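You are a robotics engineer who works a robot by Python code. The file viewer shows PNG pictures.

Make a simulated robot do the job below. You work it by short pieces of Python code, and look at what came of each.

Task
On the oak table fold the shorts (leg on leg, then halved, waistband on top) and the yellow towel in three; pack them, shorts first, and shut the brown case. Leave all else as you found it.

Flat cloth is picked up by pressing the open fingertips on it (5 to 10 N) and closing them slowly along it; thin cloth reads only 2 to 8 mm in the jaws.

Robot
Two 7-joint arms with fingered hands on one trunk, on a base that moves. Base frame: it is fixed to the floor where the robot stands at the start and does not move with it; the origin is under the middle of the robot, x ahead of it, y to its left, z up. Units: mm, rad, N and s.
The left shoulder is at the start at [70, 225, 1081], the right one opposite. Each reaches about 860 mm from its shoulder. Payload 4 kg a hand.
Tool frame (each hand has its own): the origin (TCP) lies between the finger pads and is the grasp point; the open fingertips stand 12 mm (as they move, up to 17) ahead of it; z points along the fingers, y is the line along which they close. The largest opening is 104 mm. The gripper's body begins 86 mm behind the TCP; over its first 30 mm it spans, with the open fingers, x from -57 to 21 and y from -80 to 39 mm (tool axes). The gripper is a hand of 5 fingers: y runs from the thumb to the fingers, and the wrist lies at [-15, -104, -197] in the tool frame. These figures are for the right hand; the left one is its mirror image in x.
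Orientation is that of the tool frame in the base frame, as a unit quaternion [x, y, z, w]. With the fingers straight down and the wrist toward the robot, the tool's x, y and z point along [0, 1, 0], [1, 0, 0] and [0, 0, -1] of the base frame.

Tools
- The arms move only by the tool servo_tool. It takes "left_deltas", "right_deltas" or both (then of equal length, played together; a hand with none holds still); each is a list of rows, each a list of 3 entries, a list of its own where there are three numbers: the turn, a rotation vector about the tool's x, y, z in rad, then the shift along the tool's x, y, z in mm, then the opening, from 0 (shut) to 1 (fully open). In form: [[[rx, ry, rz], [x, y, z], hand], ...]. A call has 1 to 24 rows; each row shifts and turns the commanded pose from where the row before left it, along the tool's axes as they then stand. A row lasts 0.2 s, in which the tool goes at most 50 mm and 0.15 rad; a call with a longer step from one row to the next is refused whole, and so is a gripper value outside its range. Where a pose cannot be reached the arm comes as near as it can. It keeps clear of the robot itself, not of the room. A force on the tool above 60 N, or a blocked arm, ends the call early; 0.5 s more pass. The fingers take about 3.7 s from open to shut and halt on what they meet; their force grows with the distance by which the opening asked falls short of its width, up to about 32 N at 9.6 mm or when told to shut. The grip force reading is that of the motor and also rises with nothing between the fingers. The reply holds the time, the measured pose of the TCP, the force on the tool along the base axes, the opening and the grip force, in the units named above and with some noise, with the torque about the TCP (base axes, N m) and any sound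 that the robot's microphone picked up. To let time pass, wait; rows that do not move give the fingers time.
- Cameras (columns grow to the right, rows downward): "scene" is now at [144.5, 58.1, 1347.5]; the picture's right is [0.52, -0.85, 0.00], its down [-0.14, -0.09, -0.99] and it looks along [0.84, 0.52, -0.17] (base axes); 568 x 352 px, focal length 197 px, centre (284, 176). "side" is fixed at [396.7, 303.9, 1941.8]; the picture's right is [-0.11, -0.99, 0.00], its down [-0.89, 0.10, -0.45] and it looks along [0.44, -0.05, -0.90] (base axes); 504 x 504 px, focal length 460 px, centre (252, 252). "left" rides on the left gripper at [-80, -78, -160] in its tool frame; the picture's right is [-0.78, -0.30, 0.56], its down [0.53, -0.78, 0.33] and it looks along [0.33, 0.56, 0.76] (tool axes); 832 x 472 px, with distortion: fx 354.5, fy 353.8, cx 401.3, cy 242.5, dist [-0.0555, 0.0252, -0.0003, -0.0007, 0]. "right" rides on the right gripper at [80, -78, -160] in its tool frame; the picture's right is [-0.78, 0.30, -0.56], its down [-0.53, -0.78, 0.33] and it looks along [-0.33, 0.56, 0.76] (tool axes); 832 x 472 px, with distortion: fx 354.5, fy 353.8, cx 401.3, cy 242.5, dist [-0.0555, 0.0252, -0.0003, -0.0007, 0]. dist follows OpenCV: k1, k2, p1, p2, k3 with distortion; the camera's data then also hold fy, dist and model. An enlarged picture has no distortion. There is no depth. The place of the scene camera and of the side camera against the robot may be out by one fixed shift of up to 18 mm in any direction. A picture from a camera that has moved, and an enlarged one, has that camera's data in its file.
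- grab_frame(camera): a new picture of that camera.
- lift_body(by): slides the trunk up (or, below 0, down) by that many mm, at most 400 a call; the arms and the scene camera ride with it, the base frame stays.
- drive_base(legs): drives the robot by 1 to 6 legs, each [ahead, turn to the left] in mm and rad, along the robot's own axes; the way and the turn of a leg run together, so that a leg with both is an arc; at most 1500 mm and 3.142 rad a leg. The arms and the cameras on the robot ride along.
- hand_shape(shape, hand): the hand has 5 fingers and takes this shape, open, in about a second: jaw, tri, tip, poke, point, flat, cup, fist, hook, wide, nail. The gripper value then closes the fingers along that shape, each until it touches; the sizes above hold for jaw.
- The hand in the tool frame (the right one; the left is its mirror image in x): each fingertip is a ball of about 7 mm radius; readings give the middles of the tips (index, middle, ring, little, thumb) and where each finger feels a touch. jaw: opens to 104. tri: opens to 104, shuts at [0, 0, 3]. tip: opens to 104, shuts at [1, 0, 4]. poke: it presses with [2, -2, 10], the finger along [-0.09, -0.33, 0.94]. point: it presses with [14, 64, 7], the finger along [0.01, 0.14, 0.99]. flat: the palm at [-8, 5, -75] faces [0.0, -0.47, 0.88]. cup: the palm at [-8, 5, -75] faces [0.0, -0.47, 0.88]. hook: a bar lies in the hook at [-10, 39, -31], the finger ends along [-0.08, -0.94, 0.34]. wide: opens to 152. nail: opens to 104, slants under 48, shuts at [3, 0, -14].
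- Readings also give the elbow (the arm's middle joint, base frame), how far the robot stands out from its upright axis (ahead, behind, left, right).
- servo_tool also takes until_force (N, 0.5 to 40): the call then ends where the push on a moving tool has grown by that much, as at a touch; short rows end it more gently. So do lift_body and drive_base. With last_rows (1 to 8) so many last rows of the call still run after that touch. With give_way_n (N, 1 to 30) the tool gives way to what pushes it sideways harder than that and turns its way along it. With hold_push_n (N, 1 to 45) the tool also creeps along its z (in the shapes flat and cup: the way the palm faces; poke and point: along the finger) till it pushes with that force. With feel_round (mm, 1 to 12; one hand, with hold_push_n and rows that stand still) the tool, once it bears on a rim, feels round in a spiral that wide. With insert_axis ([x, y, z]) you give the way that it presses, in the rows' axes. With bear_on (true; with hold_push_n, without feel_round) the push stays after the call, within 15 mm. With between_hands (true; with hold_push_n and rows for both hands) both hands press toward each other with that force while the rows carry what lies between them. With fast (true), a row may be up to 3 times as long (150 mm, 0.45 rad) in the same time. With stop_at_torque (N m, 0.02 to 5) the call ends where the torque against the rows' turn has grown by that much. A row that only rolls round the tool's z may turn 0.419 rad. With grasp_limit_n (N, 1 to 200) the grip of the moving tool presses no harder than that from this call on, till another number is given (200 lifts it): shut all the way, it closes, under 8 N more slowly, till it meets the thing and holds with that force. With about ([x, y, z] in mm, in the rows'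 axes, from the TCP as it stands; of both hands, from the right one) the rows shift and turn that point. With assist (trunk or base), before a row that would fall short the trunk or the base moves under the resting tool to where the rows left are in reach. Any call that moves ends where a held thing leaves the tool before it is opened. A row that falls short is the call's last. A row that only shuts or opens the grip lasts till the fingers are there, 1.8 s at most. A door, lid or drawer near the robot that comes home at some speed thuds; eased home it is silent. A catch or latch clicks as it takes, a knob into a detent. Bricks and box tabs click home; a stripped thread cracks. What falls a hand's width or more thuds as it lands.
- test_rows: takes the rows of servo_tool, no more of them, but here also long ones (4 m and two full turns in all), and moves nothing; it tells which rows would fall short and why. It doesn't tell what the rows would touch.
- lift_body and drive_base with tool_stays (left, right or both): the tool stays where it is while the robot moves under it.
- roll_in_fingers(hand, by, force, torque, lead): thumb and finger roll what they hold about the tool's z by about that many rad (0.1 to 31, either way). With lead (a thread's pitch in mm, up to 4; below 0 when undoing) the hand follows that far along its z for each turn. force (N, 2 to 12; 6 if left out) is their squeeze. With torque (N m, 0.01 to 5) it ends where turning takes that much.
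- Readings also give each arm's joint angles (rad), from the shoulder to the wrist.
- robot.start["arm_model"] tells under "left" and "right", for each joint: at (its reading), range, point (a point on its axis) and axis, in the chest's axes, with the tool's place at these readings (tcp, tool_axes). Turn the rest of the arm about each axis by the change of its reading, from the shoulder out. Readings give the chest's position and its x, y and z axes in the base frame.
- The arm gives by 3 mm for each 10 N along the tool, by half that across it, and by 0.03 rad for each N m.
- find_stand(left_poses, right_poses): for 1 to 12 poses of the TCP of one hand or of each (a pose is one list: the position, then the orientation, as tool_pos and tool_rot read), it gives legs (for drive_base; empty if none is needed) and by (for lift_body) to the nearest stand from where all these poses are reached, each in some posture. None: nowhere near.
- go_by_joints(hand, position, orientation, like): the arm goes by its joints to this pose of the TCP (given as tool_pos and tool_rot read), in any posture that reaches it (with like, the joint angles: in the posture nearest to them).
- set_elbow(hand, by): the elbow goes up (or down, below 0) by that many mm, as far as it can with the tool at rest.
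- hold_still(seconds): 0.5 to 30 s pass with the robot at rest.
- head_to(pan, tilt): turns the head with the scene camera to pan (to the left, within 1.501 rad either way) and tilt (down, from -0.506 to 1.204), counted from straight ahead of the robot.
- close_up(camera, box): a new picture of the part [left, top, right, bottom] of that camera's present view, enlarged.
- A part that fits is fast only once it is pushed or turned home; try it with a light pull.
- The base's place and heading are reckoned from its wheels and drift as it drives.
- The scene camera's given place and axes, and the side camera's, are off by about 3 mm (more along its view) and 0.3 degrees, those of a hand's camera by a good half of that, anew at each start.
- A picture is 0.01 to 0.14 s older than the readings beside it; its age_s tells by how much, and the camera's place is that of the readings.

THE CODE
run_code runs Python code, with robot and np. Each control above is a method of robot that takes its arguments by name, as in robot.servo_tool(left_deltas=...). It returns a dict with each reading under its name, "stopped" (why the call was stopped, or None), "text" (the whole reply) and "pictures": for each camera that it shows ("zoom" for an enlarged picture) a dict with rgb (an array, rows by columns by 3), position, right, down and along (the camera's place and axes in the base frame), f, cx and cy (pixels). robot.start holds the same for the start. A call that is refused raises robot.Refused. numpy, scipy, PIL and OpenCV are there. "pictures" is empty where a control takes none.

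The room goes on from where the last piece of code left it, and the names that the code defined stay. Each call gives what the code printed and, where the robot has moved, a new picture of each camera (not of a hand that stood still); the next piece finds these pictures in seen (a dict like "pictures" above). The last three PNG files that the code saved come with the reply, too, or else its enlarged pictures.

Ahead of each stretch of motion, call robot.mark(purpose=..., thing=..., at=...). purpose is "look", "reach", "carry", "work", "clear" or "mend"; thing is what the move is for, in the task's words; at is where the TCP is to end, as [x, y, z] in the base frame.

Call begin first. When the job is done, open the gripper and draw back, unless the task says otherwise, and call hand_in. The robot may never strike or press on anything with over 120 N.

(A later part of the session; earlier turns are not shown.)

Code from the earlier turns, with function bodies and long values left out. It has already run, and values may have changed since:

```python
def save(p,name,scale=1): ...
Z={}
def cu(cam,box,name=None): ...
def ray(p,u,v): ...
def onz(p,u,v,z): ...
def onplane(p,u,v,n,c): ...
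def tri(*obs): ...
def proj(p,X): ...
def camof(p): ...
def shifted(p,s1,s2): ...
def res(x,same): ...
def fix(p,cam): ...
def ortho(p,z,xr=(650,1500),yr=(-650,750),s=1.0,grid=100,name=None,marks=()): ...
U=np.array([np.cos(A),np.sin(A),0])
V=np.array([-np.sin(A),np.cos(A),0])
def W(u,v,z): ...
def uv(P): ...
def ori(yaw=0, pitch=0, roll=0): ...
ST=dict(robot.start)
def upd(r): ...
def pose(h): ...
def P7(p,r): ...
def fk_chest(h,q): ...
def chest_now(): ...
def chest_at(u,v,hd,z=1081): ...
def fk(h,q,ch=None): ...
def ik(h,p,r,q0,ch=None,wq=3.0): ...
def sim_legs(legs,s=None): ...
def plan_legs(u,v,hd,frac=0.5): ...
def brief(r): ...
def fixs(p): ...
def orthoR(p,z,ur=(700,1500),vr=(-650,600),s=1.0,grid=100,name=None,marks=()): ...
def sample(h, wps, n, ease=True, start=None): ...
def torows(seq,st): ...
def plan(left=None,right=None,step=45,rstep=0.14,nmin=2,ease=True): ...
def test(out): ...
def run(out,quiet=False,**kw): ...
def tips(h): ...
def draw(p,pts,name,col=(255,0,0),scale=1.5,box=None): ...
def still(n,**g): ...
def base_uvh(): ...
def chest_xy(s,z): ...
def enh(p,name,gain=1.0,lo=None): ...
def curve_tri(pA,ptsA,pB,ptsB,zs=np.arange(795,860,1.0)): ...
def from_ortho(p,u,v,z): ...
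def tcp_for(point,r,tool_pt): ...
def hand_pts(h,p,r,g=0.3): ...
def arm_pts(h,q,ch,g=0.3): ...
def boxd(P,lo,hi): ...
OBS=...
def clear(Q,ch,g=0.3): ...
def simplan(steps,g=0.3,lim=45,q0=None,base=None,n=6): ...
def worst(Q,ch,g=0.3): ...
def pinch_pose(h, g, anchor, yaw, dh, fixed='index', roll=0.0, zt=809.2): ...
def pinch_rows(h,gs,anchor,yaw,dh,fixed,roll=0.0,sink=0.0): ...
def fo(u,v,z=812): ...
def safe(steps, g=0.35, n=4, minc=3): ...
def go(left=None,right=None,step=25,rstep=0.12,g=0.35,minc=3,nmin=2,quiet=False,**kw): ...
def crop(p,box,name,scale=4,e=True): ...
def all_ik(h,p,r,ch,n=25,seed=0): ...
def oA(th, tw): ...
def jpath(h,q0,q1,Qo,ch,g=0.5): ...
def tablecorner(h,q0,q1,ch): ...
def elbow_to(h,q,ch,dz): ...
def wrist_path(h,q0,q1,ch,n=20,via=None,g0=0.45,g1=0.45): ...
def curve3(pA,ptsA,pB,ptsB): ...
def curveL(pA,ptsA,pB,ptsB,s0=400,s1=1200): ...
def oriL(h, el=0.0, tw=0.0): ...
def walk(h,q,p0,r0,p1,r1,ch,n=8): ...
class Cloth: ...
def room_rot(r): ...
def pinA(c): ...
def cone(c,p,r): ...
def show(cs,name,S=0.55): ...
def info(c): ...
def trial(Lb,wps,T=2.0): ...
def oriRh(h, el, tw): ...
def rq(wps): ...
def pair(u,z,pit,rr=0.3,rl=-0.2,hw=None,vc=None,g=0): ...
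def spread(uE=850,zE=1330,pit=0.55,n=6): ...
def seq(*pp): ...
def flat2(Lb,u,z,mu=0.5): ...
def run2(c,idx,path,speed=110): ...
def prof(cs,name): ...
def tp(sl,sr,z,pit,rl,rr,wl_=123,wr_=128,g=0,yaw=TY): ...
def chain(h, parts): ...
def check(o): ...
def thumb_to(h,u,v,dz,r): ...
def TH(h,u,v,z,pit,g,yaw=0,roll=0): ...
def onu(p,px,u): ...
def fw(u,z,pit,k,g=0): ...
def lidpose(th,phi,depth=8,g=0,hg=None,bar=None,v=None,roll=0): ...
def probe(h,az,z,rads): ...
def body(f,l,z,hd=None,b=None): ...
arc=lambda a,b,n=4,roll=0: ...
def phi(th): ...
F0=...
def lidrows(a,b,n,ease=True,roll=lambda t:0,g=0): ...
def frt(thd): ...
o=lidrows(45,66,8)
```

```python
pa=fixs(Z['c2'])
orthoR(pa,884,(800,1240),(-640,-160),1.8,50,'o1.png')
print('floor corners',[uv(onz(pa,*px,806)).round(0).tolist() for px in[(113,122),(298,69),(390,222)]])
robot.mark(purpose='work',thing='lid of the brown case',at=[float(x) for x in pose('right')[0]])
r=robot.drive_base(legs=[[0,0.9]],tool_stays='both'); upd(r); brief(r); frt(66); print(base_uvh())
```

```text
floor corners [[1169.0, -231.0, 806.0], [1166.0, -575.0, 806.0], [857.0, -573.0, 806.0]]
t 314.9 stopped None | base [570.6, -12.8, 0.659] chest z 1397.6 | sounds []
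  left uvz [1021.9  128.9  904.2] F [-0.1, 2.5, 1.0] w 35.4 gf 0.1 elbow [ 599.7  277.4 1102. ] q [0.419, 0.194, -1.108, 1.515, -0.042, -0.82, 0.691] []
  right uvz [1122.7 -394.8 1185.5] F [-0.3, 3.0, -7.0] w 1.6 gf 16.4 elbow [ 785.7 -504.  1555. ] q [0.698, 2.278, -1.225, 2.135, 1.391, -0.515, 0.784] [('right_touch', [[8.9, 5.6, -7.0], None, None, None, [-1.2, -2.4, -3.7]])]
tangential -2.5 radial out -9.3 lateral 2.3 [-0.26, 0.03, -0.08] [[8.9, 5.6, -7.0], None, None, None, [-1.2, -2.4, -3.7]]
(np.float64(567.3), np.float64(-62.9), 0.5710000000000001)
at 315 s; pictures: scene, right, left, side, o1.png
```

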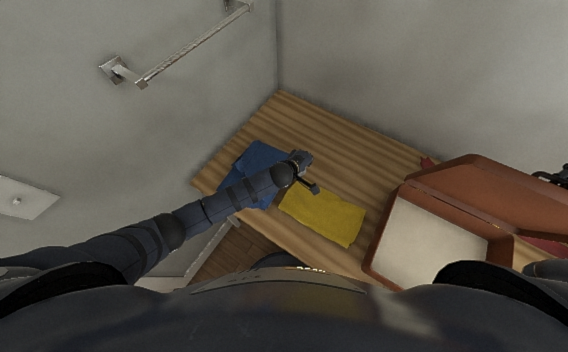

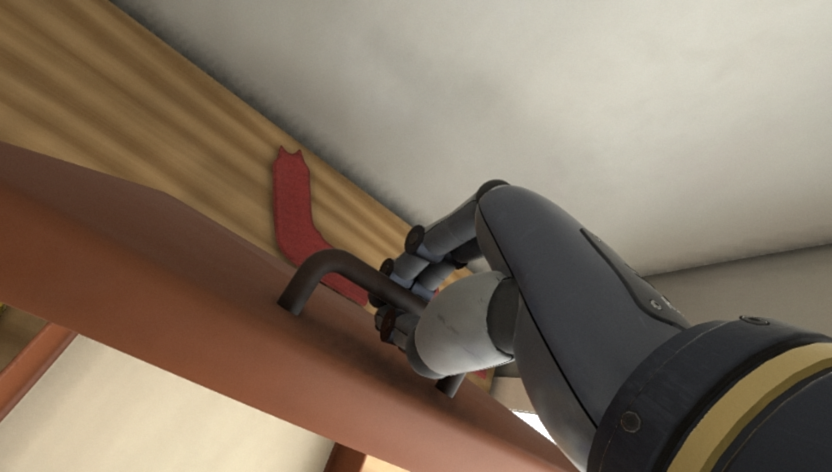

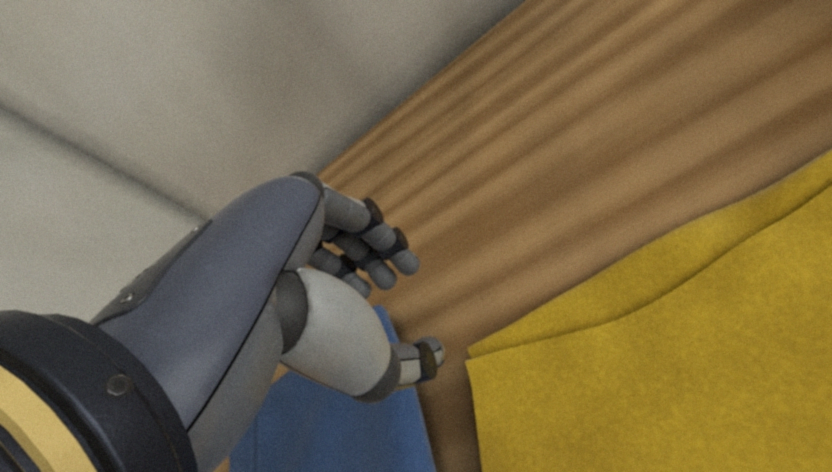

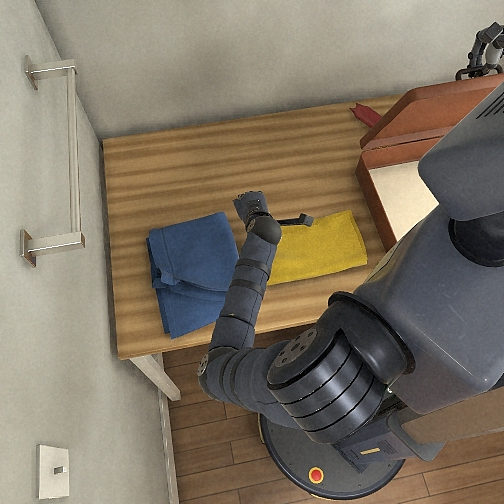

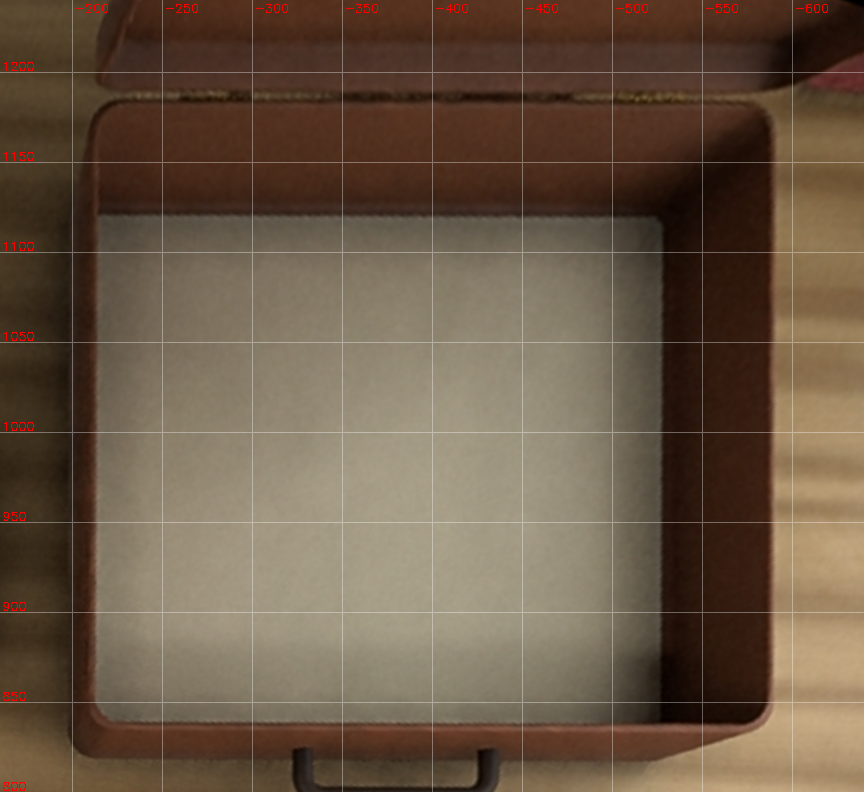

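```python
HG=np.array([1187.,883.]); BAR=HG+np.array([-309,67.5])*313.5/316.3; VB=-394.8
def phi(th): return 0.78+(1.2-0.78)*min(1,th/1.6)+0.1*np.clip((th-1.45)/0.3,0,1)
for e in(100,104,108,112):
    o=lidrows(66,e,16); t=robot.test_rows(right_deltas=o['right'])['text']; print(e,t.split('\n')[0][:260])
o=lidrows(66,88,9)
robot.mark(purpose='work',thing='lid of the brown case',at=[float(x) for x in lidpose(np.radians(100),phi(1.75))[0]])
if check(o):
    r=run(o); frt(88)
```

```text
100 every row is in reach
104 every row is in reach
108 every row is in reach
112 right hand would fall short: row 14, 15, 16 (row 14: the arm is stretched; short by 6.0 mm and 0.017 rad; no clear posture reaches the last pose from here; it does with the base 200.0 mm ahead and 0.0 to the left; it does with the tool turned by [0.052, -0.524
right 9 max step 17.0 0.04
True
t 317.1 stopped None | base [570.6, -12.8, 0.657] chest z 1397.6 | sounds []
  left uvz [1021.2  128.9  904.5] F [-0.5, 0.8, 0.9] w 35.4 gf 0.0 elbow [ 599.7  277.4 1102. ] q [0.419, 0.194, -1.108, 1.515, -0.042, -0.82, 0.691] []
  right uvz [1239.7 -394.5 1186.1] F [-3.8, 0.6, -0.2] w 1.0 gf 16.1 elbow [ 909.8 -497.9 1457. ] q [0.51, 1.791, -0.712, 1.504, 1.653, -1.098, 0.398] [('right_touch', [[7.1, 3.6, -5.2], None, None, None, [-1.3, -2.2, -3.0]])]
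   ["right joints allow a turn about the tool's z of: [1.047, -1.571]"]
tangential -3.7 radial out -3.5 lateral 0.2 [-0.25, -0.43, 0.05] [[7.1, 3.6, -5.2], None, None, None, [-1.3, -2.2, -3.0]]
at 317 s; pictures: scene, right, side
```

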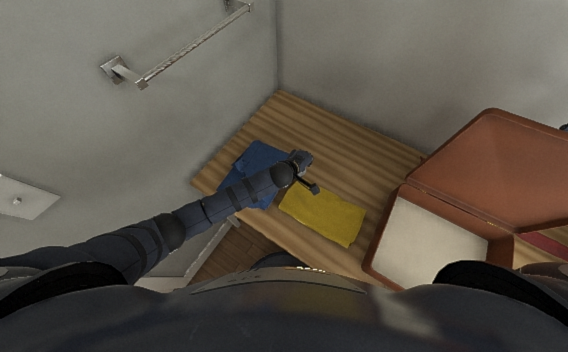

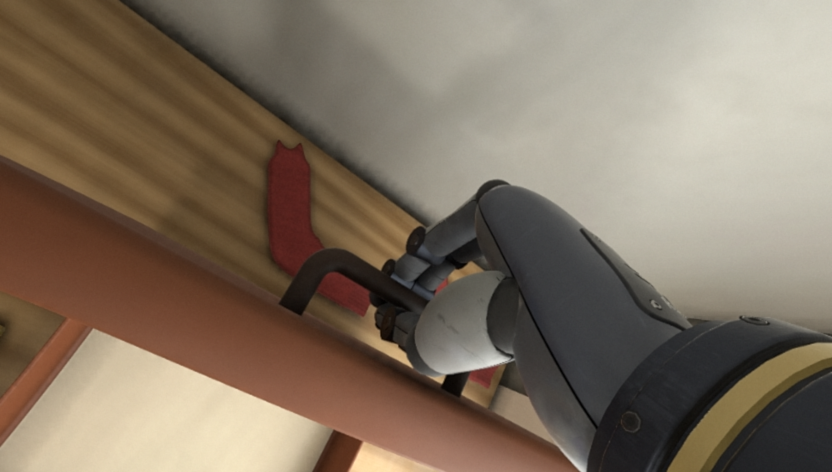

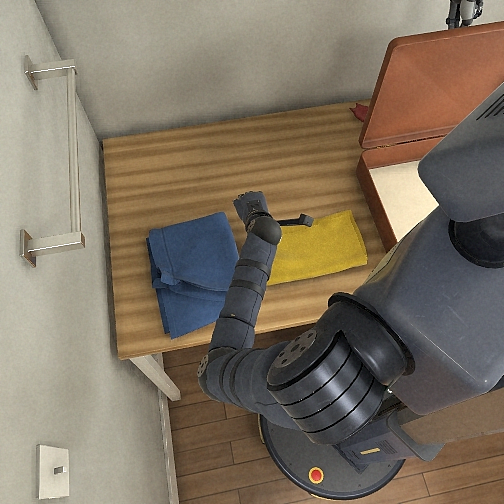

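```python
o=lidrows(88,107,21,ease=False)
if check(o):
    r=run(o,until_force=5.5)
    p,rr=pose('right'); b=uv(p-rr.apply([0,0,7])); thn=np.degrees(np.arctan2(b[2]-HG[1],HG[0]-b[0]))-12.3; print('theta',thn); frt(thn); print(r['text'][:600])
```

```text
right 21 max step 6.4 0.016
True
t 320.8 stopped stopped in row 16 (right hand): the force on the tool changed by as much as was asked; the commanded pose now lies on the row's line, as far along as the tool got | base [570.6, -12.8, 0.657] chest z 1397.6 | sounds []
  left uvz [1021.4  128.3  904.5] F [-0.5, 1.4, 1.1] w 35.4 gf 0.0 elbow [ 599.7  277.4 1102. ] q [0.419, 0.194, -1.108, 1.515, -0.042, -0.82, 0.691] []
  right uvz [1305.8 -395.7 1167.3] F [-1.0, -0.4, 2.3] w 0.0 gf 15.6 elbow [ 994.1 -429.  1341. ] q [0.855, 1.269, -0.503, 0.969, 1.169, -1.578, 0.122] [('right_touch', [[9.8, 7.3, -11.5], None, None, None, [-1.4, -2.9, -5.0]])]
   ["right joints allow a turn about the tool's z of: [1.571, -0.698]", "stopped in row 16 (right hand): the force on the tool changed by as much as was asked; the commanded pose now lies on the row's line, as far along as the tool got"]
theta 100.45692589177031
tangential -1.3 radial out -0.8 lateral -1.1 [-0.4, -0.19, -0.1] [[9.8, 7.3, -11.5], None, None, None, [-1.4, -2.9, -5.0]]
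time: 320.8
left_tool_pos: [1006.2, 217.6, 904.5]
left_tool_rot: [0.67, 0.736, 0.075, 0.069]
left_contact_force: [-0.5, 1.4, 1.1]
left_wrist_torque: [-0.17, 0.21, -0.02]
left_grip_width: 35.4
left_grasp_force: 0.0
left_shape: jaw
left_fingertips: [[-6.1, 24.7, 3.9], [11.1, 24.8, 4.1], [28.3, 25.1, 0.4], [43.1, 26.5, -12.2], [-0.2, -25.9, 2.4]]
left_joint angles: [0.419, 0.194, -1.108, 1.515, -0.042, -0.82, 0.691]
left_elbow: [573.0, 329.0, 1102.0]
right_tool_pos: [1335.5, -279.4, 1167.3]
right_tool_rot: [0.657, 0.718, -0.169, -0.156]
right_contact_force: [-1.0, -0.4, 2.3]
right_wrist_torque: [
at 321 s; pictures: scene, right, side
```

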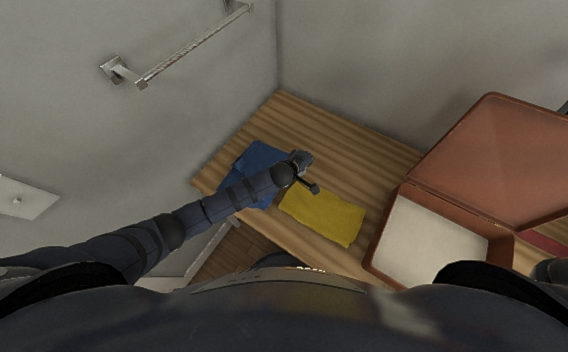

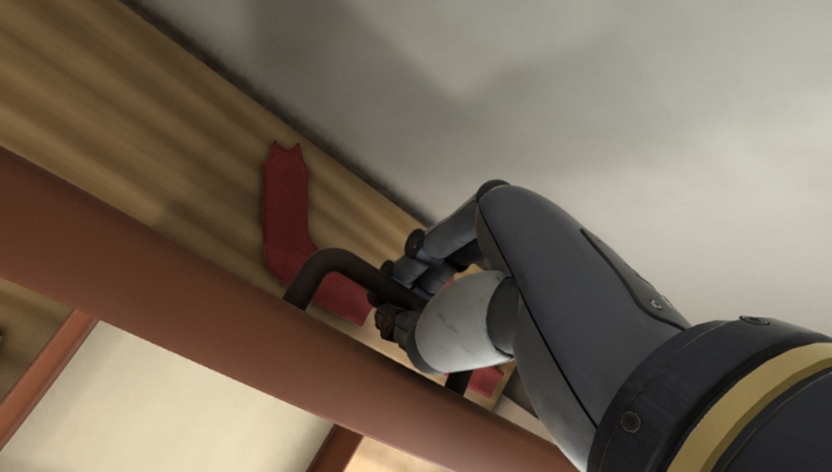

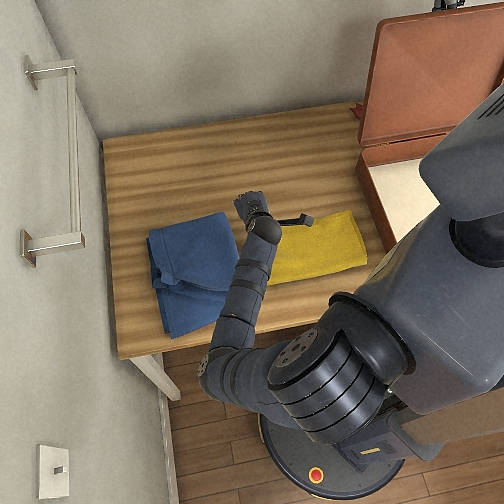

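```python
LIDQ=np.array(ST['right_joint angles']); LIDP=pose('right'); LIDB=base_uvh(); LIDPIC=seen['right']; print(LIDB,LIDQ,uv(LIDP[0]))
b=cu('side',[135,195,275,350],'s1'); a=cu('scene',[205,125,325,225],'s2')
orthoR(fix(b,'side'),820,(740,1160),(120,480),2.2,50,'o1.png')
```

```text
(np.float64(567.3), np.float64(-62.9), 0.5690000000000001) [ 0.855  1.269 -0.503  0.969  1.169 -1.578  0.122] [1305.8 -395.7 1167.3]
at 321 s; pictures: s1.png, s2.png, o1.png
```

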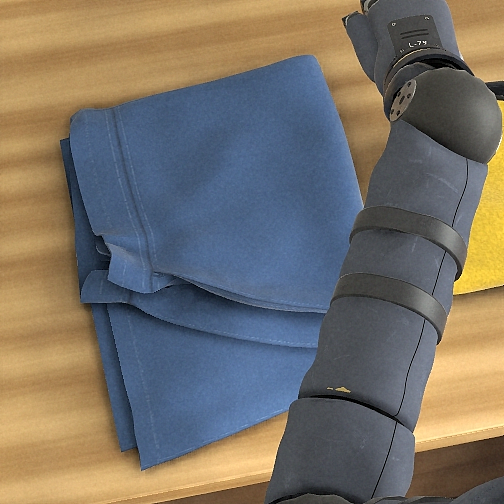

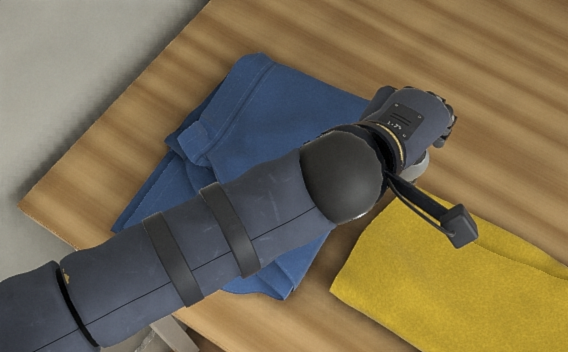

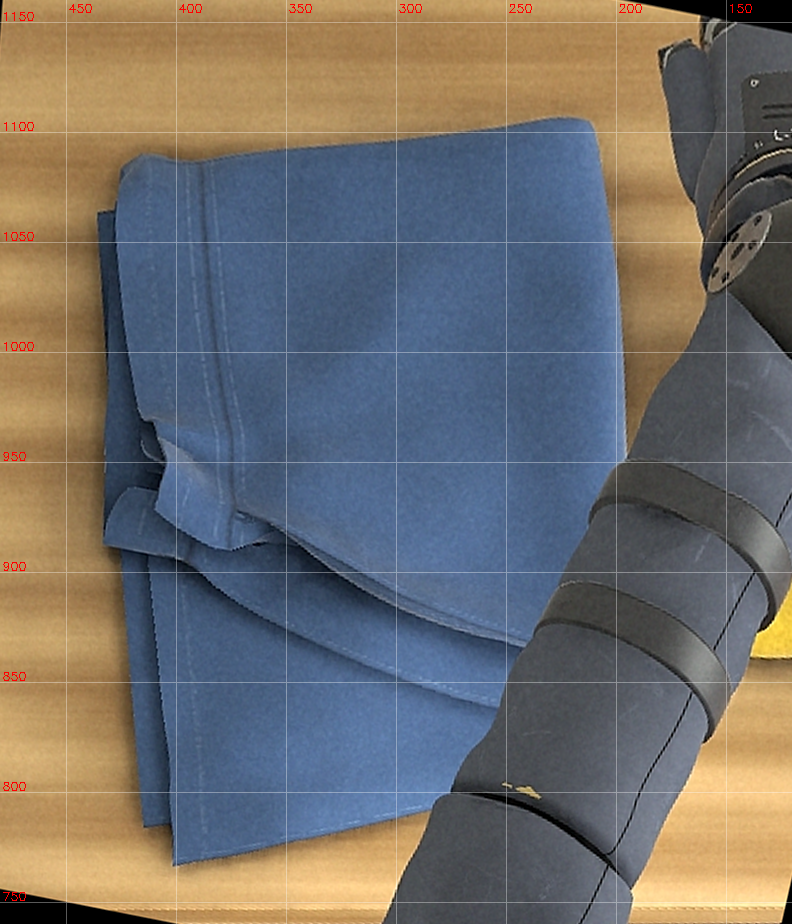

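```python
OBS['lid1']=([1187,-590,883],[1243,-205,1000]); OBS['lid2']=([1206,-590,1000],[1263,-205,1120]); OBS['lid3']=([1227,-590,1120],[1282,-205,1226])
OBS['casebody']=([838,-588,800],[1188,-207,886])
CY=np.pi/2+0.077
rLs=ori(CY-0.1,0.11,-0.12); rRs=ori(CY+0.1,0.11,0.12)
p0,r0=pose('right'); rw=ori(0,-0.55,0)
w_rel=[(p0+r0.apply([0,3,0]),ori(0,-0.52,0),0.2)]
w_out=[(p0+rw.apply([0,3,-40]),rw,0.22),(W(1305,-385,1268),ori(0.05,-0.35,0),0.26),(W(1215,-270,1285),ori(0.4,-0.1,0),0.3),(W(1110,-20,1130),ori(1.15,0.1,0.08),0.35),(W(1078,190,935),ori(1.7,0.11,0.12),0.375),(W(1075,220,875),rRs,0.375)]
w_l=[(W(960,160,915),ori(0.7,0.15,-0.05),0.36),(W(895,200,895),ori(1.45,0.11,-0.12),0.375),(W(890,205,875),rLs,0.375)]
OBS.pop('shorts')
Q=simplan([('servo',{'left':w_l}),('servo',{'right':w_rel+w_out}),
 ('servo',{'left':[(W(890,225,816),rLs,0)],'right':[(W(1075,240,816),rRs,0)]}),
 ('servo',{'left':[(W(890,300,1000),rLs,0),(W(880,230,1170),ori(CY-0.1,0.2,-0.2),0)],'right':[(W(1075,315,1000),rRs,0),(W(1065,245,1170),ori(CY+0.1,0.2,0.2),0)]}),
 ],g=0.2,n=4,lim=60)
```

```text
servo base [ 567.3  -62.9 1397.6] 0.569 near: {'l:towel': 52, 'r:lid2': 51, 'r:lid3': -3}
    left tcp [890. 205. 875.] elb [ 543.  135. 1071.] wr [ 849.   81. 1056.] err 0.0 q [ 0.01 -0.1  -0.74  1.52 -0.83 -1.59  1.74]
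    right tcp [1304. -394. 1168.] elb [ 993. -428. 1340.] wr [1299. -408. 1391.] err 0 q [ 0.86  1.27 -0.5   0.97  1.17 -1.58  0.12]
servo base [ 567.3  -62.9 1397.6] 0.569 near: {'r:back': 52, 'l:towel': 52, 'r:lid3': 11, 'arms': 36}
    left tcp [890. 205. 875.] elb [ 543.  135. 1071.] wr [ 849.   81. 1056.] err 0 q [ 0.01 -0.1  -0.74  1.52 -0.83 -1.59  1.74]
    right tcp [1075.  220.  875.] elb [ 980. -138. 1176.] wr [1135.  104. 1056.] err 0.1 q [ 0.79  0.24 -1.07  0.78  1.62 -0.82 -1.1 ]
servo base [ 567.3  -62.9 1397.6] 0.569 near: {'l:towel': 32, 'r:towel': 57, 'l:table': 28, 'r:table': 33, 'arms': 29}
    left tcp [890. 225. 816.] elb [ 550.  147. 1071.] wr [849. 101. 997.] err 0.0 q [ 0.04 -0.08 -0.71  1.31 -0.81 -1.44  1.86]
    right tcp [1075.  240.  816.] elb [ 943.  -43. 1194.] wr [1127.  119. 1003.] err 12.7 q [ 0.86 -0.07 -0.92  0.13  1.78 -0.82 -1.59]
servo base [ 567.3  -62.9 1397.6] 0.569 near: {'arms': 34}
    left tcp [ 880.  230. 1170.] elb [ 624.   97. 1097.] wr [ 823.   91. 1336.] err 0.0 q [ 0.16 -0.33 -0.72  2.18 -1.2  -2.01  0.95]
    right tcp [1065.  245. 1170.] elb [1052. -175. 1277.] wr [1143.  116. 1336.] err 3.6 q [ 1.13  0.46 -1.03  1.38  1.64 -1.09 -0.44]
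at 321 s; pictures: none, as the robot has not moved
```

```python
def duo(cu_,cv_,z,yaw,pit,hw=92.7,toe=0.1,rl=-0.12,rr=0.12,g=0,dz=0):
    e=np.array([-np.sin(yaw),np.cos(yaw)])
    return (W(cu_+e[0]*hw,cv_+e[1]*hw,z+dz),ori(yaw-toe,pit,rl),g),(W(cu_-e[0]*hw,cv_-e[1]*hw,z-dz),ori(yaw+toe,pit,rr),g)
w_out=[(p0+rw.apply([0,3,-40]),rw,0.22),(W(1300,-385,1266),ori(0.03,-0.35,0),0.26),(W(1225,-345,1285),ori(0.15,-0.1,0),0.3)]
w_r2=[(W(1150,90,1080),ori(1.2,0.05,0.08),0.35),(W(1085,195,930),ori(1.68,0.11,0.12),0.375),(W(1075,220,872),rRs,0.375)]
w_l2=[(W(895,225,900),ori(1.35,0.13,-0.1),0.37),(W(890,205,872),rLs,0.375)]
Q=simplan([('servo',{'right':w_rel+w_out}),('drive',[0,0.35],''),('servo',{'left':w_l2,'right':w_r2}),
 ('servo',seq(duo(982,232,816,CY,0.11))),
 ('servo',seq(duo(975,290,980,CY-0.05,0.15),duo(935,250,1115,1.35,0.25))),
 ('drive',[0,-1.38],''),
 ('servo',seq(duo(1140,-431,1060,0,0.3))),
 ('servo',seq(duo(1040,-431,920,0,0.25),duo(950,-431,830,0,0.25))),
 ],g=0.2,n=4,lim=60)
```

```text
servo base [ 567.3  -62.9 1397.6] 0.569 near: {'r:back': 50, 'r:lid2': 51, 'r:lid3': 0}
    left tcp [1020.  131.  905.] elb [ 599.  279. 1102.] wr [ 878.  145. 1076.] err 0 q [ 0.42  0.19 -1.11  1.52 -0.04 -0.82  0.69]
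    right tcp [1225. -345. 1285.] elb [ 870. -515. 1461.] wr [1144. -372. 1492.] err 0.1 q [ 0.91  1.88 -0.8   1.77  1.56 -1.15  0.43]
drive base [ 567.3  -62.9 1397.6] 0.919 near: {'r:lid3': 45}
    left tcp [927. 274. 905.] elb [ 480.  269. 1102.] wr [ 788.  238. 1076.] err 0 q [ 0.42  0.19 -1.11  1.52 -0.04 -0.82  0.69]
    right tcp [1282. -102. 1285.] elb [1007. -384. 1461.] wr [1215. -156. 1492.] err 0 q [ 0.91  1.88 -0.8   1.77  1.56 -1.15  0.43]
servo base [ 567.3  -62.9 1397.6] 0.919 near: {'l:towel': 50, 'arms': 36}
    left tcp [890. 205. 872.] elb [ 540.   95. 1088.] wr [ 849.   81. 1053.] err 0.0 q [ 0.09 -0.28 -0.93  1.24 -0.86 -1.45  1.69]
    right tcp [1075.  220.  872.] elb [1052. -158. 1199.] wr [1135.  104. 1053.] err 0.1 q [ 0.61  0.78 -1.1   1.22  1.78 -0.57 -0.92]
servo base [ 567.3  -62.9 1397.6] 0.919 near: {'l:towel': 32, 'l:table': 28, 'r:table': 28, 'arms': 36}
    left tcp [890. 225. 816.] elb [ 552.  110. 1091.] wr [848. 101. 997.] err 0.0 q [ 0.15 -0.29 -0.9   1.01 -0.85 -1.31  1.82]
    right tcp [1074.  239.  816.] elb [1022. -113. 1165.] wr [1134.  123.  997.] err 0.0 q [ 0.58  0.58 -1.03  0.91  1.87 -0.6  -1.18]
servo base [ 567.3  -62.9 1397.6] 0.919 near: {'arms': 35}
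    left tcp [ 845.  270. 1115.] elb [ 521.  166. 1082.] wr [ 761.  141. 1277.] err 0.0 q [ 0.22 -0.1  -0.93  2.11 -0.71 -1.81  0.95]
    right tcp [1025.  230. 1115.] elb [1088. -231. 1288.] wr [1046.   77. 1277.] err 0.1 q [ 0.73  1.13 -0.98  2.08  0.94 -0.68  0.46]
drive base [ 567.3  -62.9 1397.6] -0.461 near: {'arms': 40}
    left tcp [ 947. -272. 1115.] elb [ 784.   26. 1082.] wr [ 804. -214. 1277.] err 0 q [ 0.22 -0.1  -0.93  2.11 -0.71 -1.81  0.95]
    right tcp [ 942. -457. 1115.] elb [ 501. -606. 1288.] wr [ 795. -506. 1277.] err 0 q [ 0.73  1.13 -0.98  2.08  0.94 -0.68  0.46]
servo base [ 567.3  -62.9 1397.6] -0.461 near: {'l:lid1': 58, 'r:lid1': 58, 'l:lid2': 33, 'r:lid2': 33, 'l:lid3': 58, 'r:lid3': 58, 'arms': 41}
    left tcp [1140. -338. 1060.] elb [ 871.  -11. 1123.] wr [ 988. -284. 1214.] err 0.0 q [ 0.53 -0.09 -0.66  1.46 -0.49 -1.34  1.06]
    right tcp [1140. -524. 1060.] elb [ 680. -545. 1242.] wr [ 988. -578. 1214.] err 0.1 q [ 0.97  0.55 -1.    1.09  1.4  -0.62 -0.33]
servo base [ 567.3  -62.9 1397.6] -0.461 near: {'l:casebody': -22, 'r:casebody': -22, 'l:lid1': 46, 'r:lid1': 46, 'l:lid2': 52, 'r:lid2': 52, 'l:table': 37, 'r:table': 37, 'arms': 40}
    left tcp [ 950. -338.  830.] elb [ 757.    8. 1084.] wr [ 805. -285.  992.] err 0.0 q [ 0.18 -0.19 -0.95  1.08 -0.9  -1.13  1.67]
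    right tcp [ 950. -524.  830.] elb [ 545. -512. 1148.] wr [ 805. -577.  992.] err 0.1 q [ 0.36  0.64 -0.78  1.11  1.79 -0.39 -1.05]
at 321 s; pictures: none, as the robot has not moved
```

```python
o={'right':chain('right',[(w_rel,4,False),(w_out,10,True)])}
robot.mark(purpose='clear',thing='lid of the brown case',at=[float(x) for x in w_out[-1][0]])
if check(o):
    r=run(o,grasp_limit_n=200)
```

```text
right 14 max step 29.0 0.077
True
t 324.8 stopped None | base [570.6, -12.8, 0.659] chest z 1396.8 | sounds []
  left uvz [1021.3  128.7  904.8] F [-1.1, 0.8, 2.1] w 35.4 gf 0.1 elbow [ 599.8  278.4 1102. ] q [0.419, 0.194, -1.107, 1.518, -0.04, -0.822, 0.691] []
  right uvz [1224.4 -344.  1284.2] F [-1.5, 0.9, 2.4] w 31.4 gf 0.0 elbow [ 869.2 -513.4 1477. ] q [0.777, 1.911, -0.723, 1.766, 1.611, -1.11, 0.429] []
   ["right joints allow a turn about the tool's z of: [0.873, -1.571]"]
at 325 s; pictures: scene, right, side
```

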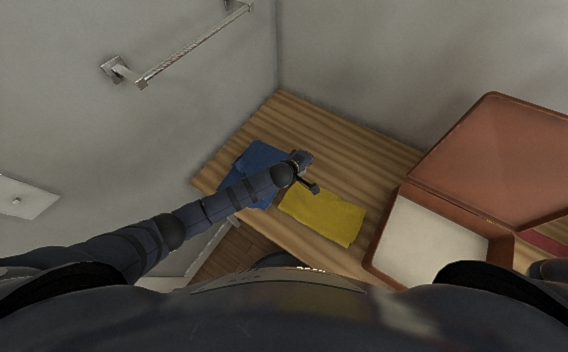

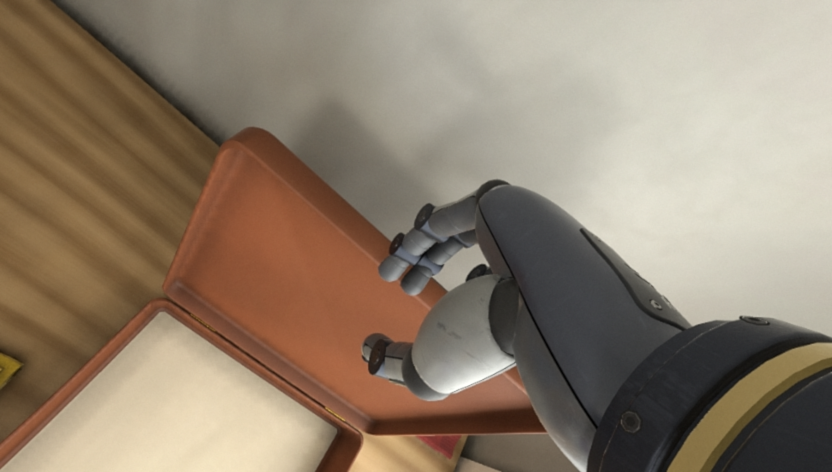

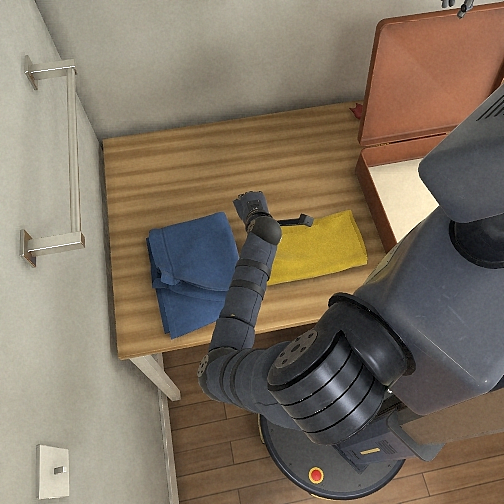

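```python
robot.mark(purpose='reach',thing='folded shorts',at=[float(x) for x in w_r2[-1][0]])
r=robot.drive_base(legs=[[0,0.35]]); upd(r); print(base_uvh(),r.get('stopped'))
r=go(left=w_l2,right=w_r2,step=35,rstep=0.13,g=0.38)
if r:
    cu('left',[200,130,700,470],'s1'); cu('right',[150,130,650,470],'s2')
```

```text
(np.float64(572.8), np.float64(-62.6), 0.92) None
servo base [ 572.8  -62.6 1396.9] 0.92 near: {'l:towel': 44, 'arms': 36}
    left tcp [890. 205. 872.] elb [ 540.   94. 1085.] wr [ 849.   81. 1053.] err 0.0 q [ 0.07 -0.27 -0.93  1.27 -0.86 -1.46  1.68]
    right tcp [1075.  220.  872.] elb [1053. -162. 1193.] wr [1135.  104. 1053.] err 0.1 q [ 0.57  0.77 -1.04  1.25  1.72 -0.58 -0.88]
t 332.0 stopped None | base [576.1, -12.0, 1.008] chest z 1397.0 | sounds []
  left uvz [889.8 206.5 871.3] F [-0.4, 0.0, 0.6] w 37.4 gf 0.1 elbow [ 576.7  221.2 1116. ] q [0.524, -0.122, -1.524, 1.248, -0.197, -1.693, 2.098] []
  right uvz [1074.5  220.   871.2] F [-0.6, -0.6, 1.5] w 39.2 gf 0.0 elbow [1049.  -159.8 1193. ] q [0.576, 0.768, -1.045, 1.229, 1.728, -0.583, -0.899] []
   ["left joints allow a turn about the tool's z of: [2.443, 0.0]", "right joints allow a turn about the tool's z of: [0.175, -1.222]"]
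at 332 s; pictures: scene, right, left, side, s1.png, s2.png
```

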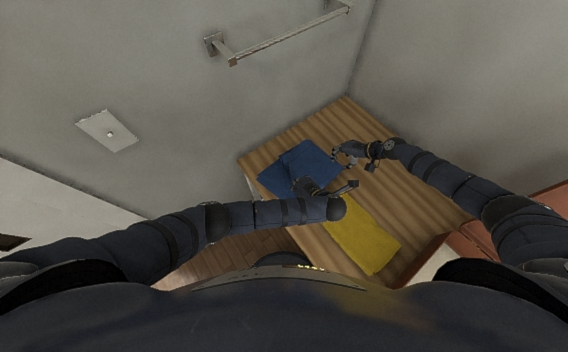

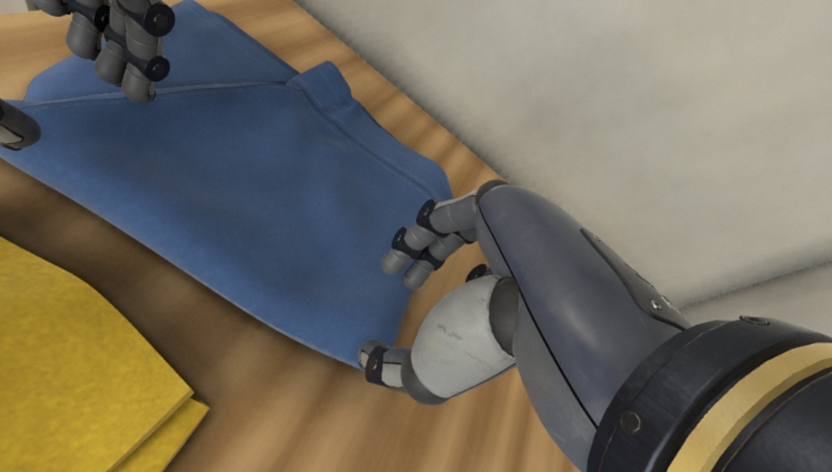

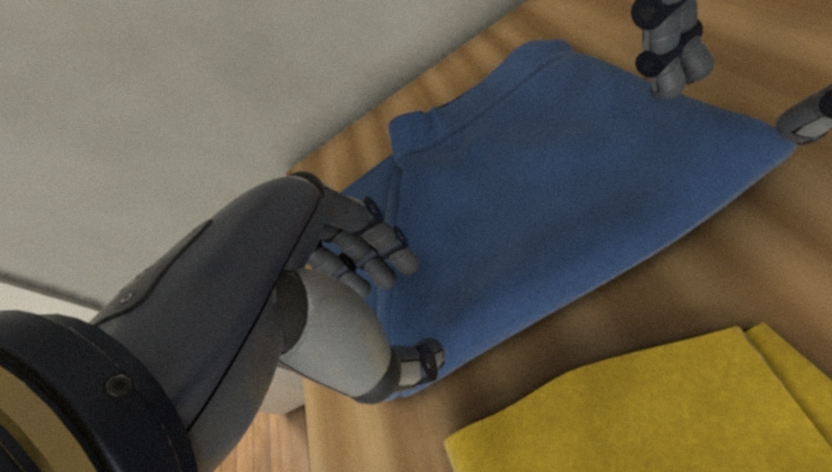

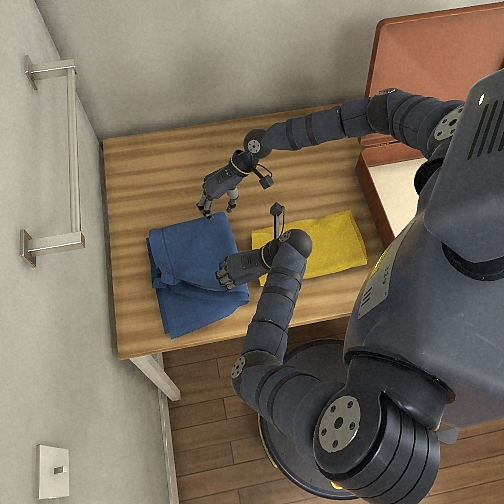

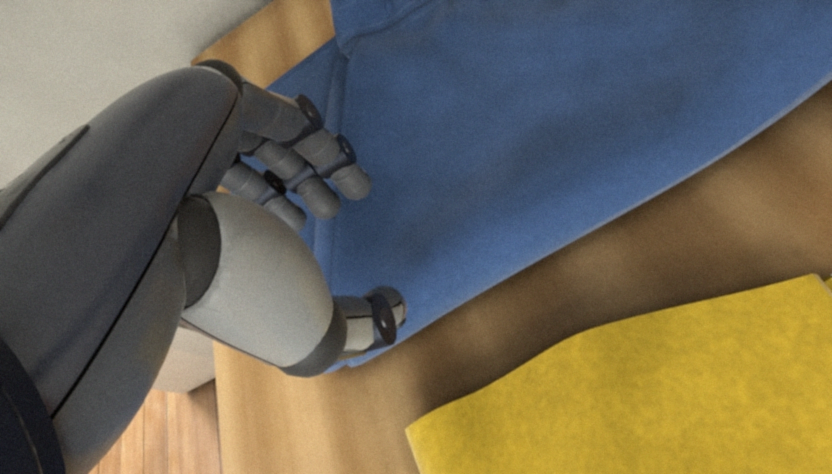

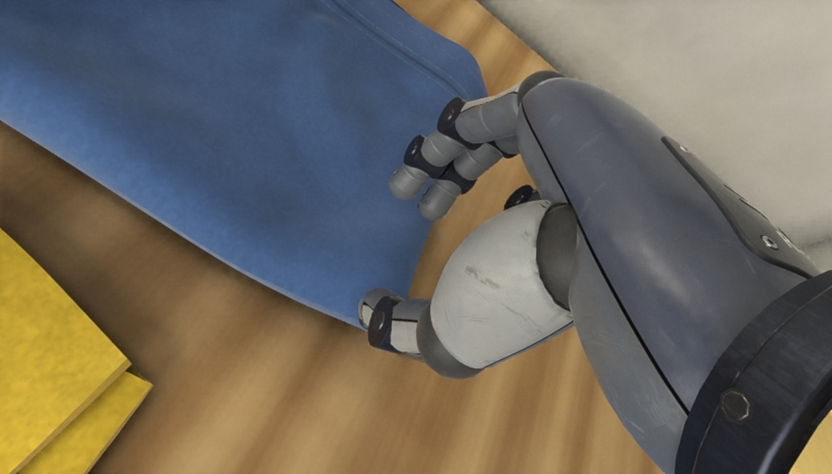

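```python
pl=Z['s1']; pr=Z['s2']
for z in(810,816,822):
    print(z,'L',[uv(onz(pl,*px,z)).round(0)[:2].tolist() for px in[(335,370),(420,329),(500,282),(600,227),(760,133)]],'R',[uv(onz(pr,*px,z)).round(0)[:2].tolist() for px in[(5,123),(130,203),(250,277),(320,310),(360,327)]])
print('far edge',[uv(onz(pr,*px,818)).round(0)[:2].tolist() for px in[(410,290),(430,228)]])
print('outer side edge',[uv(onz(pl,*px,822)).round(0)[:2].tolist() for px in[(332,280),(340,130),(348,60)]])
print('towel corners',uv(onz(pl,406,428,812)).round(0),uv(onz(pr,130,364,814)).round(0),uv(onz(pl,815,275,814)).round(0))
for h in('left','right'): print(h,[uv(t).round(0).tolist() for t in tips(h)])
```

```text
810 L [[835.0, 188.0], [884.0, 188.0], [927.0, 191.0], [977.0, 193.0], [1049.0, 198.0]] R [[916.0, 190.0], [974.0, 192.0], [1034.0, 196.0], [1069.0, 202.0], [1090.0, 207.0]]
816 L [[838.0, 186.0], [886.0, 186.0], [928.0, 189.0], [976.0, 190.0], [1046.0, 195.0]] R [[919.0, 188.0], [975.0, 190.0], [1034.0, 194.0], [1068.0, 200.0], [1088.0, 204.0]]
822 L [[842.0, 184.0], [887.0, 184.0], [928.0, 186.0], [975.0, 188.0], [1043.0, 193.0]] R [[922.0, 186.0], [977.0, 188.0], [1033.0, 192.0], [1067.0, 198.0], [1086.0, 202.0]]
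far edge [[1102.0, 234.0], [1096.0, 273.0]]
outer side edge [[852.0, 226.0], [885.0, 316.0], [908.0, 370.0]]
towel corners [863. 152. 812.] [1018.  144.  814.] [1023.  144.  814.]
left [[897.0, 233.0, 872.0], [880.0, 233.0, 869.0], [863.0, 235.0, 871.0], [846.0, 235.0, 882.0], [890.0, 179.0, 865.0]]
right [[1062.0, 245.0, 871.0], [1078.0, 247.0, 869.0], [1108.0, 212.0, 922.0], [1120.0, 214.0, 928.0], [1079.0, 194.0, 865.0]]
at 332 s; pictures: none, as the robot has not moved
```

```python
PY={'left':CY-0.1,'right':CY+0.1}; PR={'left':-0.08,'right':0.08}; TA={'left':(891,169.5),'right':(1074,184)}
o={}
for h in PY:
    p,r=pinch_pose(h,0.41,W(*TA[h],0),PY[h],7.5,'thumb',PR[h],zt=807.3)
    o[h]=chain(h,[([(p+[0,0,22],r,0.41)],4,False),([(p,r,0.41)],6,False)])
    print(h,uv(p))
F0s={h:np.array(ST[h+'_contact_force']) for h in PY}
robot.mark(purpose='reach',thing='folded shorts',at=[float(x) for x in p])
if check(o):
    r=run(o,until_force=7)
    for h in PY: print(h,[uv(t).round(0).tolist() for t in tips(h)],np.array(ST[h+'_contact_force'])-F0s[h])
    cu('left',[250,170,600,450],'s1'); cu('right',[230,170,580,450],'s2')
```

```text
left [891.4 197.9 814.2]
right [1069.2  212.   814.2]
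left 10 max step 9.0 0.013
right 10 max step 9.1 0.013
left hand would fall short: row 4, 5, 6, 7, 8, 9, 10 (row 4: the arm would meet the robot's body; short by 9.0 mm and 0.017 rad; the last pose is in reach with the trunk moved by -100.0 mm; with assist the robot looks for a place from which the rows are in reach)
left fingertips at the last pose, as now bent (base frame): [[875.0, 302.0, 814.0], [858.0, 301.0, 813.0], [840.0, 301.0, 816.0], [824.0, 300.0, 827.0], [872.0, 249.0, 808.0]]
right fingertips at the last pose, as now bent (base frame): [[1031.0, 329.0, 815.0], [1047.0, 333.0, 814.0], [1078.0, 299.0, 867.0], [1090.0, 300.0, 872.0], [1052.0, 280.0, 808.0]]
at 332 s; pictures: scene, side
```

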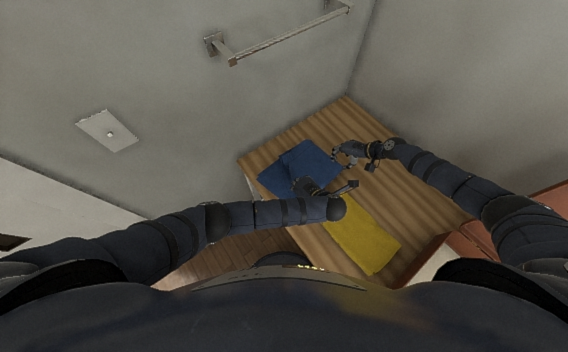

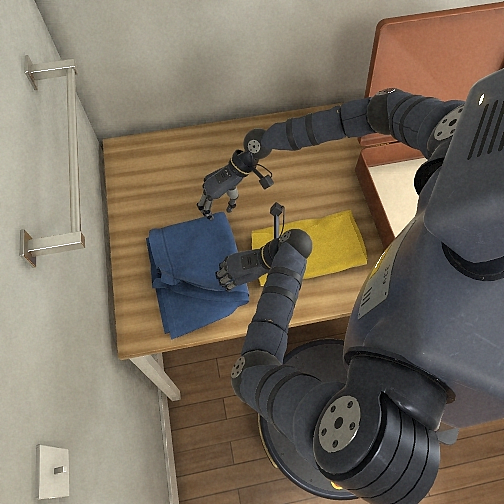

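```python
Q=simplan([('lift',-100,'both'),
 ('servo',seq(duo(982,228,816,CY,0.4,rl=-0.08,rr=0.08))),
 ('servo',seq(duo(985,300,980,CY-0.05,0.35),duo(955,270,1115,1.35,0.45))),
 ('drive',[0,-1.40],''),
 ('servo',seq(duo(1135,-431,1060,0,0.35))),
 ('servo',seq(duo(1040,-431,920,0,0.25),duo(950,-431,830,0,0.25))),
 ],g=0.2,n=4,lim=60)
```

```text
lift base [ 572.8  -62.6 1297. ] 0.92 near: {'l:towel': 52, 'arms': 36}
    left tcp [896. 208. 872.] elb [ 591.  249. 1031.] wr [ 853.   83. 1052.] err 0.0 q [ 0.61 -0.09 -1.46  1.55 -0.15 -1.96  1.98]
    right tcp [1080.  221.  872.] elb [1083. -188. 1143.] wr [1139.  104. 1054.] err 0.0 q [ 0.69  0.94 -1.07  1.53  1.6  -0.66 -0.57]
servo base [ 572.8  -62.6 1297. ] 0.92 near: {'l:towel': 17, 'r:towel': 42, 'l:table': 18, 'r:table': 18, 'arms': 31}
    left tcp [890. 221. 816.] elb [ 603.  217. 1026.] wr [855.  49. 955.] err 0.0 q [ 0.57 -0.18 -1.65  1.23 -0.33 -1.92  2.1 ]
    right tcp [1074.  235.  816.] elb [1030. -197. 1072.] wr [1135.   71.  955.] err 0.0 q [ 0.36  0.77 -0.74  1.33  1.99 -0.54 -1.29]
servo base [ 572.8  -62.6 1297. ] 0.92 near: {'l:towel': 56, 'l:table': 53, 'r:table': 56, 'arms': 34}
    left tcp [ 865.  290. 1115.] elb [ 583.  240. 1022.] wr [ 772.  133. 1244.] err 0.1 q [ 0.54 -0.1  -1.03  2.15 -0.7  -2.01  0.93]
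    right tcp [1045.  250. 1115.] elb [1094. -237. 1195.] wr [1062.   68. 1244.] err 0.1 q [ 0.71  1.15 -0.74  2.13  1.05 -0.67  0.41]
drive base [ 572.8  -62.6 1297. ] -0.48 near: {'r:lid2': 54, 'r:lid3': 57, 'arms': 46}
    left tcp [ 970. -290. 1115.] elb [ 873.  -21. 1022.] wr [ 800. -225. 1244.] err 0 q [ 0.54 -0.1  -1.03  2.15 -0.7  -2.01  0.93]
    right tcp [ 961. -475. 1115.] elb [ 490. -606. 1195.] wr [ 785. -523. 1244.] err 0 q [ 0.71  1.15 -0.74  2.13  1.05 -0.67  0.41]
servo base [ 572.8  -62.6 1297. ] -0.48 near: {'l:lid2': 40, 'r:lid2': 40, 'arms': 43}
    left tcp [1135. -338. 1060.] elb [ 916.  -23. 1049.] wr [ 975. -284. 1206.] err 0.0 q [ 0.67 -0.05 -0.72  1.65 -0.42 -1.6   1.  ]
    right tcp [1135. -524. 1060.] elb [ 668. -563. 1162.] wr [ 975. -578. 1206.] err 0.0 q [ 1.02  0.61 -0.89  1.29  1.29 -0.77 -0.16]
servo base [ 572.8  -62.6 1297. ] -0.48 near: {'l:casebody': -22, 'r:casebody': -22, 'l:lid1': 50, 'r:lid1': 50, 'l:lid2': 57, 'r:lid2': 57, 'l:table': 37, 'r:table': 37, 'arms': 40}
    left tcp [ 950. -338.  830.] elb [790.  25. 980.] wr [ 805. -285.  992.] err 0.0 q [ 0.22 -0.09 -1.04  1.48 -0.72 -1.43  1.48]
    right tcp [ 950. -524.  830.] elb [ 516. -563. 1105.] wr [ 805. -577.  992.] err 0.0 q [ 0.47  0.88 -0.94  1.49  1.43 -0.38 -0.42]
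at 332 s; pictures: none, as the robot has not moved
```

```python
for yaw,roll in[(1.45,-0.15),(1.3,-0.1),(1.3,-0.2),(1.15,-0.15)]:
  for dz in(0,40):
    fa=W(895,227,0); sq=[]
    for g in(0.41,0.25,0.08):
        p,r=pinch_pose('left',g,fa,yaw,7.5,'index',roll,zt=807.3); sq.append((p+[0,0,dz],r,g))
    t=robot.test_rows(left_deltas=torows(sq,pose('left')))['text']; print(yaw,roll,dz,t.split('\n')[0][:150])
```

```text
1.45 -0.15 0 left hand would fall short: row 3 (row 3: the arm would meet the robot's body; short by 9.0 mm and 0.14 rad; the last pose is in reach with the trunk 
1.45 -0.15 40 every row is in reach
1.3 -0.1 0 every row is in reach
1.3 -0.1 40 every row is in reach
1.3 -0.2 0 every row is in reach
1.3 -0.2 40 every row is in reach
1.15 -0.15 0 every row is in reach
1.15 -0.15 40 every row is in reach
at 332 s; pictures: scene, side
```

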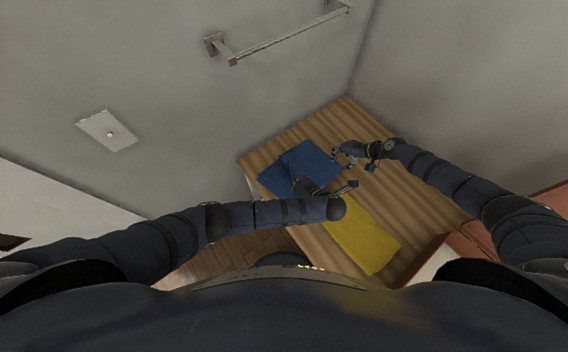

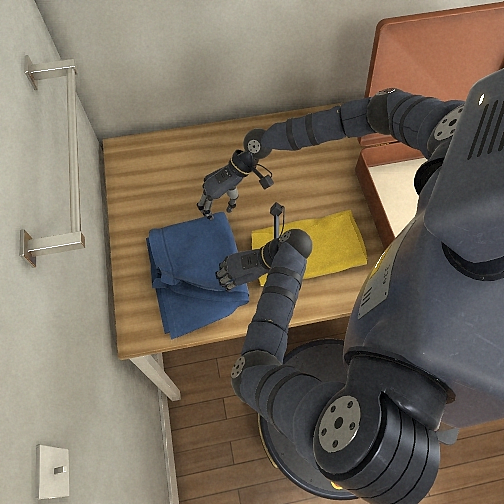

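```python
PY={'left':1.32,'right':CY+0.1}; PR={'left':-0.08,'right':0.08}; FA={'left':W(897,226,0),'right':W(1057,241,0)}
o={}
for h in PY:
    p,r=pinch_pose(h,0.41,FA[h],PY[h],7.5,'index',PR[h],zt=807.3)
    o[h]=chain(h,[([(p+[0,0,22],r,0.41)],4,False),([(p,r,0.41)],6,False)])
    print(h,uv(p),'thumb',uv(p+r.apply([0,-29,2.8])))
robot.mark(purpose='reach',thing='folded shorts',at=[float(x) for x in p])
if check(o):
    r=run(o,until_force=7)
    for h in PY: print(h,[uv(t).round(0).tolist() for t in tips(h)],np.array(ST[h+'_contact_force'])-F0s[h])
    cu('left',[250,170,600,450],'s1'); cu('right',[230,170,580,450],'s2')
```

```text
left [883.6 199.2 814.2] thumb [876.8 171.7 807.3]
right [1068.4  213.3  814.2] thumb [1073.1  185.4  807.3]
left 10 max step 9.1 0.057
right 10 max step 9.0 0.013
True
t 335.3 stopped None | base [576.1, -12.0, 1.008] chest z 1397.2 | sounds []
  left uvz [883.4 199.1 816.4] F [-1.7, 0.7, 6.5] w 41.8 gf 0.1 elbow [ 569.4  218.8 1112. ] q [0.508, -0.108, -1.648, 1.122, -0.229, -1.477, 2.054] [('left_touch', [None, None, None, None, [-2.9, -33.1, 11.8]])]
  right uvz [1067.7  213.5  816.8] F [-0.6, 0.3, 6.5] w 43.4 gf 0.1 elbow [1021.6 -152.4 1162. ] q [0.476, 0.661, -0.969, 1.061, 1.85, -0.529, -1.187] []
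   ["left joints allow a turn about the tool's z of: [3.142, 0.0]", "right joints allow a turn about the tool's z of: [0.175, -0.873]"]
left [[897.0, 225.0, 817.0], [880.0, 230.0, 816.0], [865.0, 234.0, 819.0], [848.0, 237.0, 829.0], [876.0, 172.0, 810.0]] [-1.3  0.7  5.9]
right [[1054.0, 241.0, 817.0], [1071.0, 243.0, 818.0], [1099.0, 203.0, 868.0], [1112.0, 205.0, 874.0], [1072.0, 186.0, 809.0]] [0.  0.9 5. ]
at 335 s; pictures: scene, right, left, side, s1.png, s2.png
```

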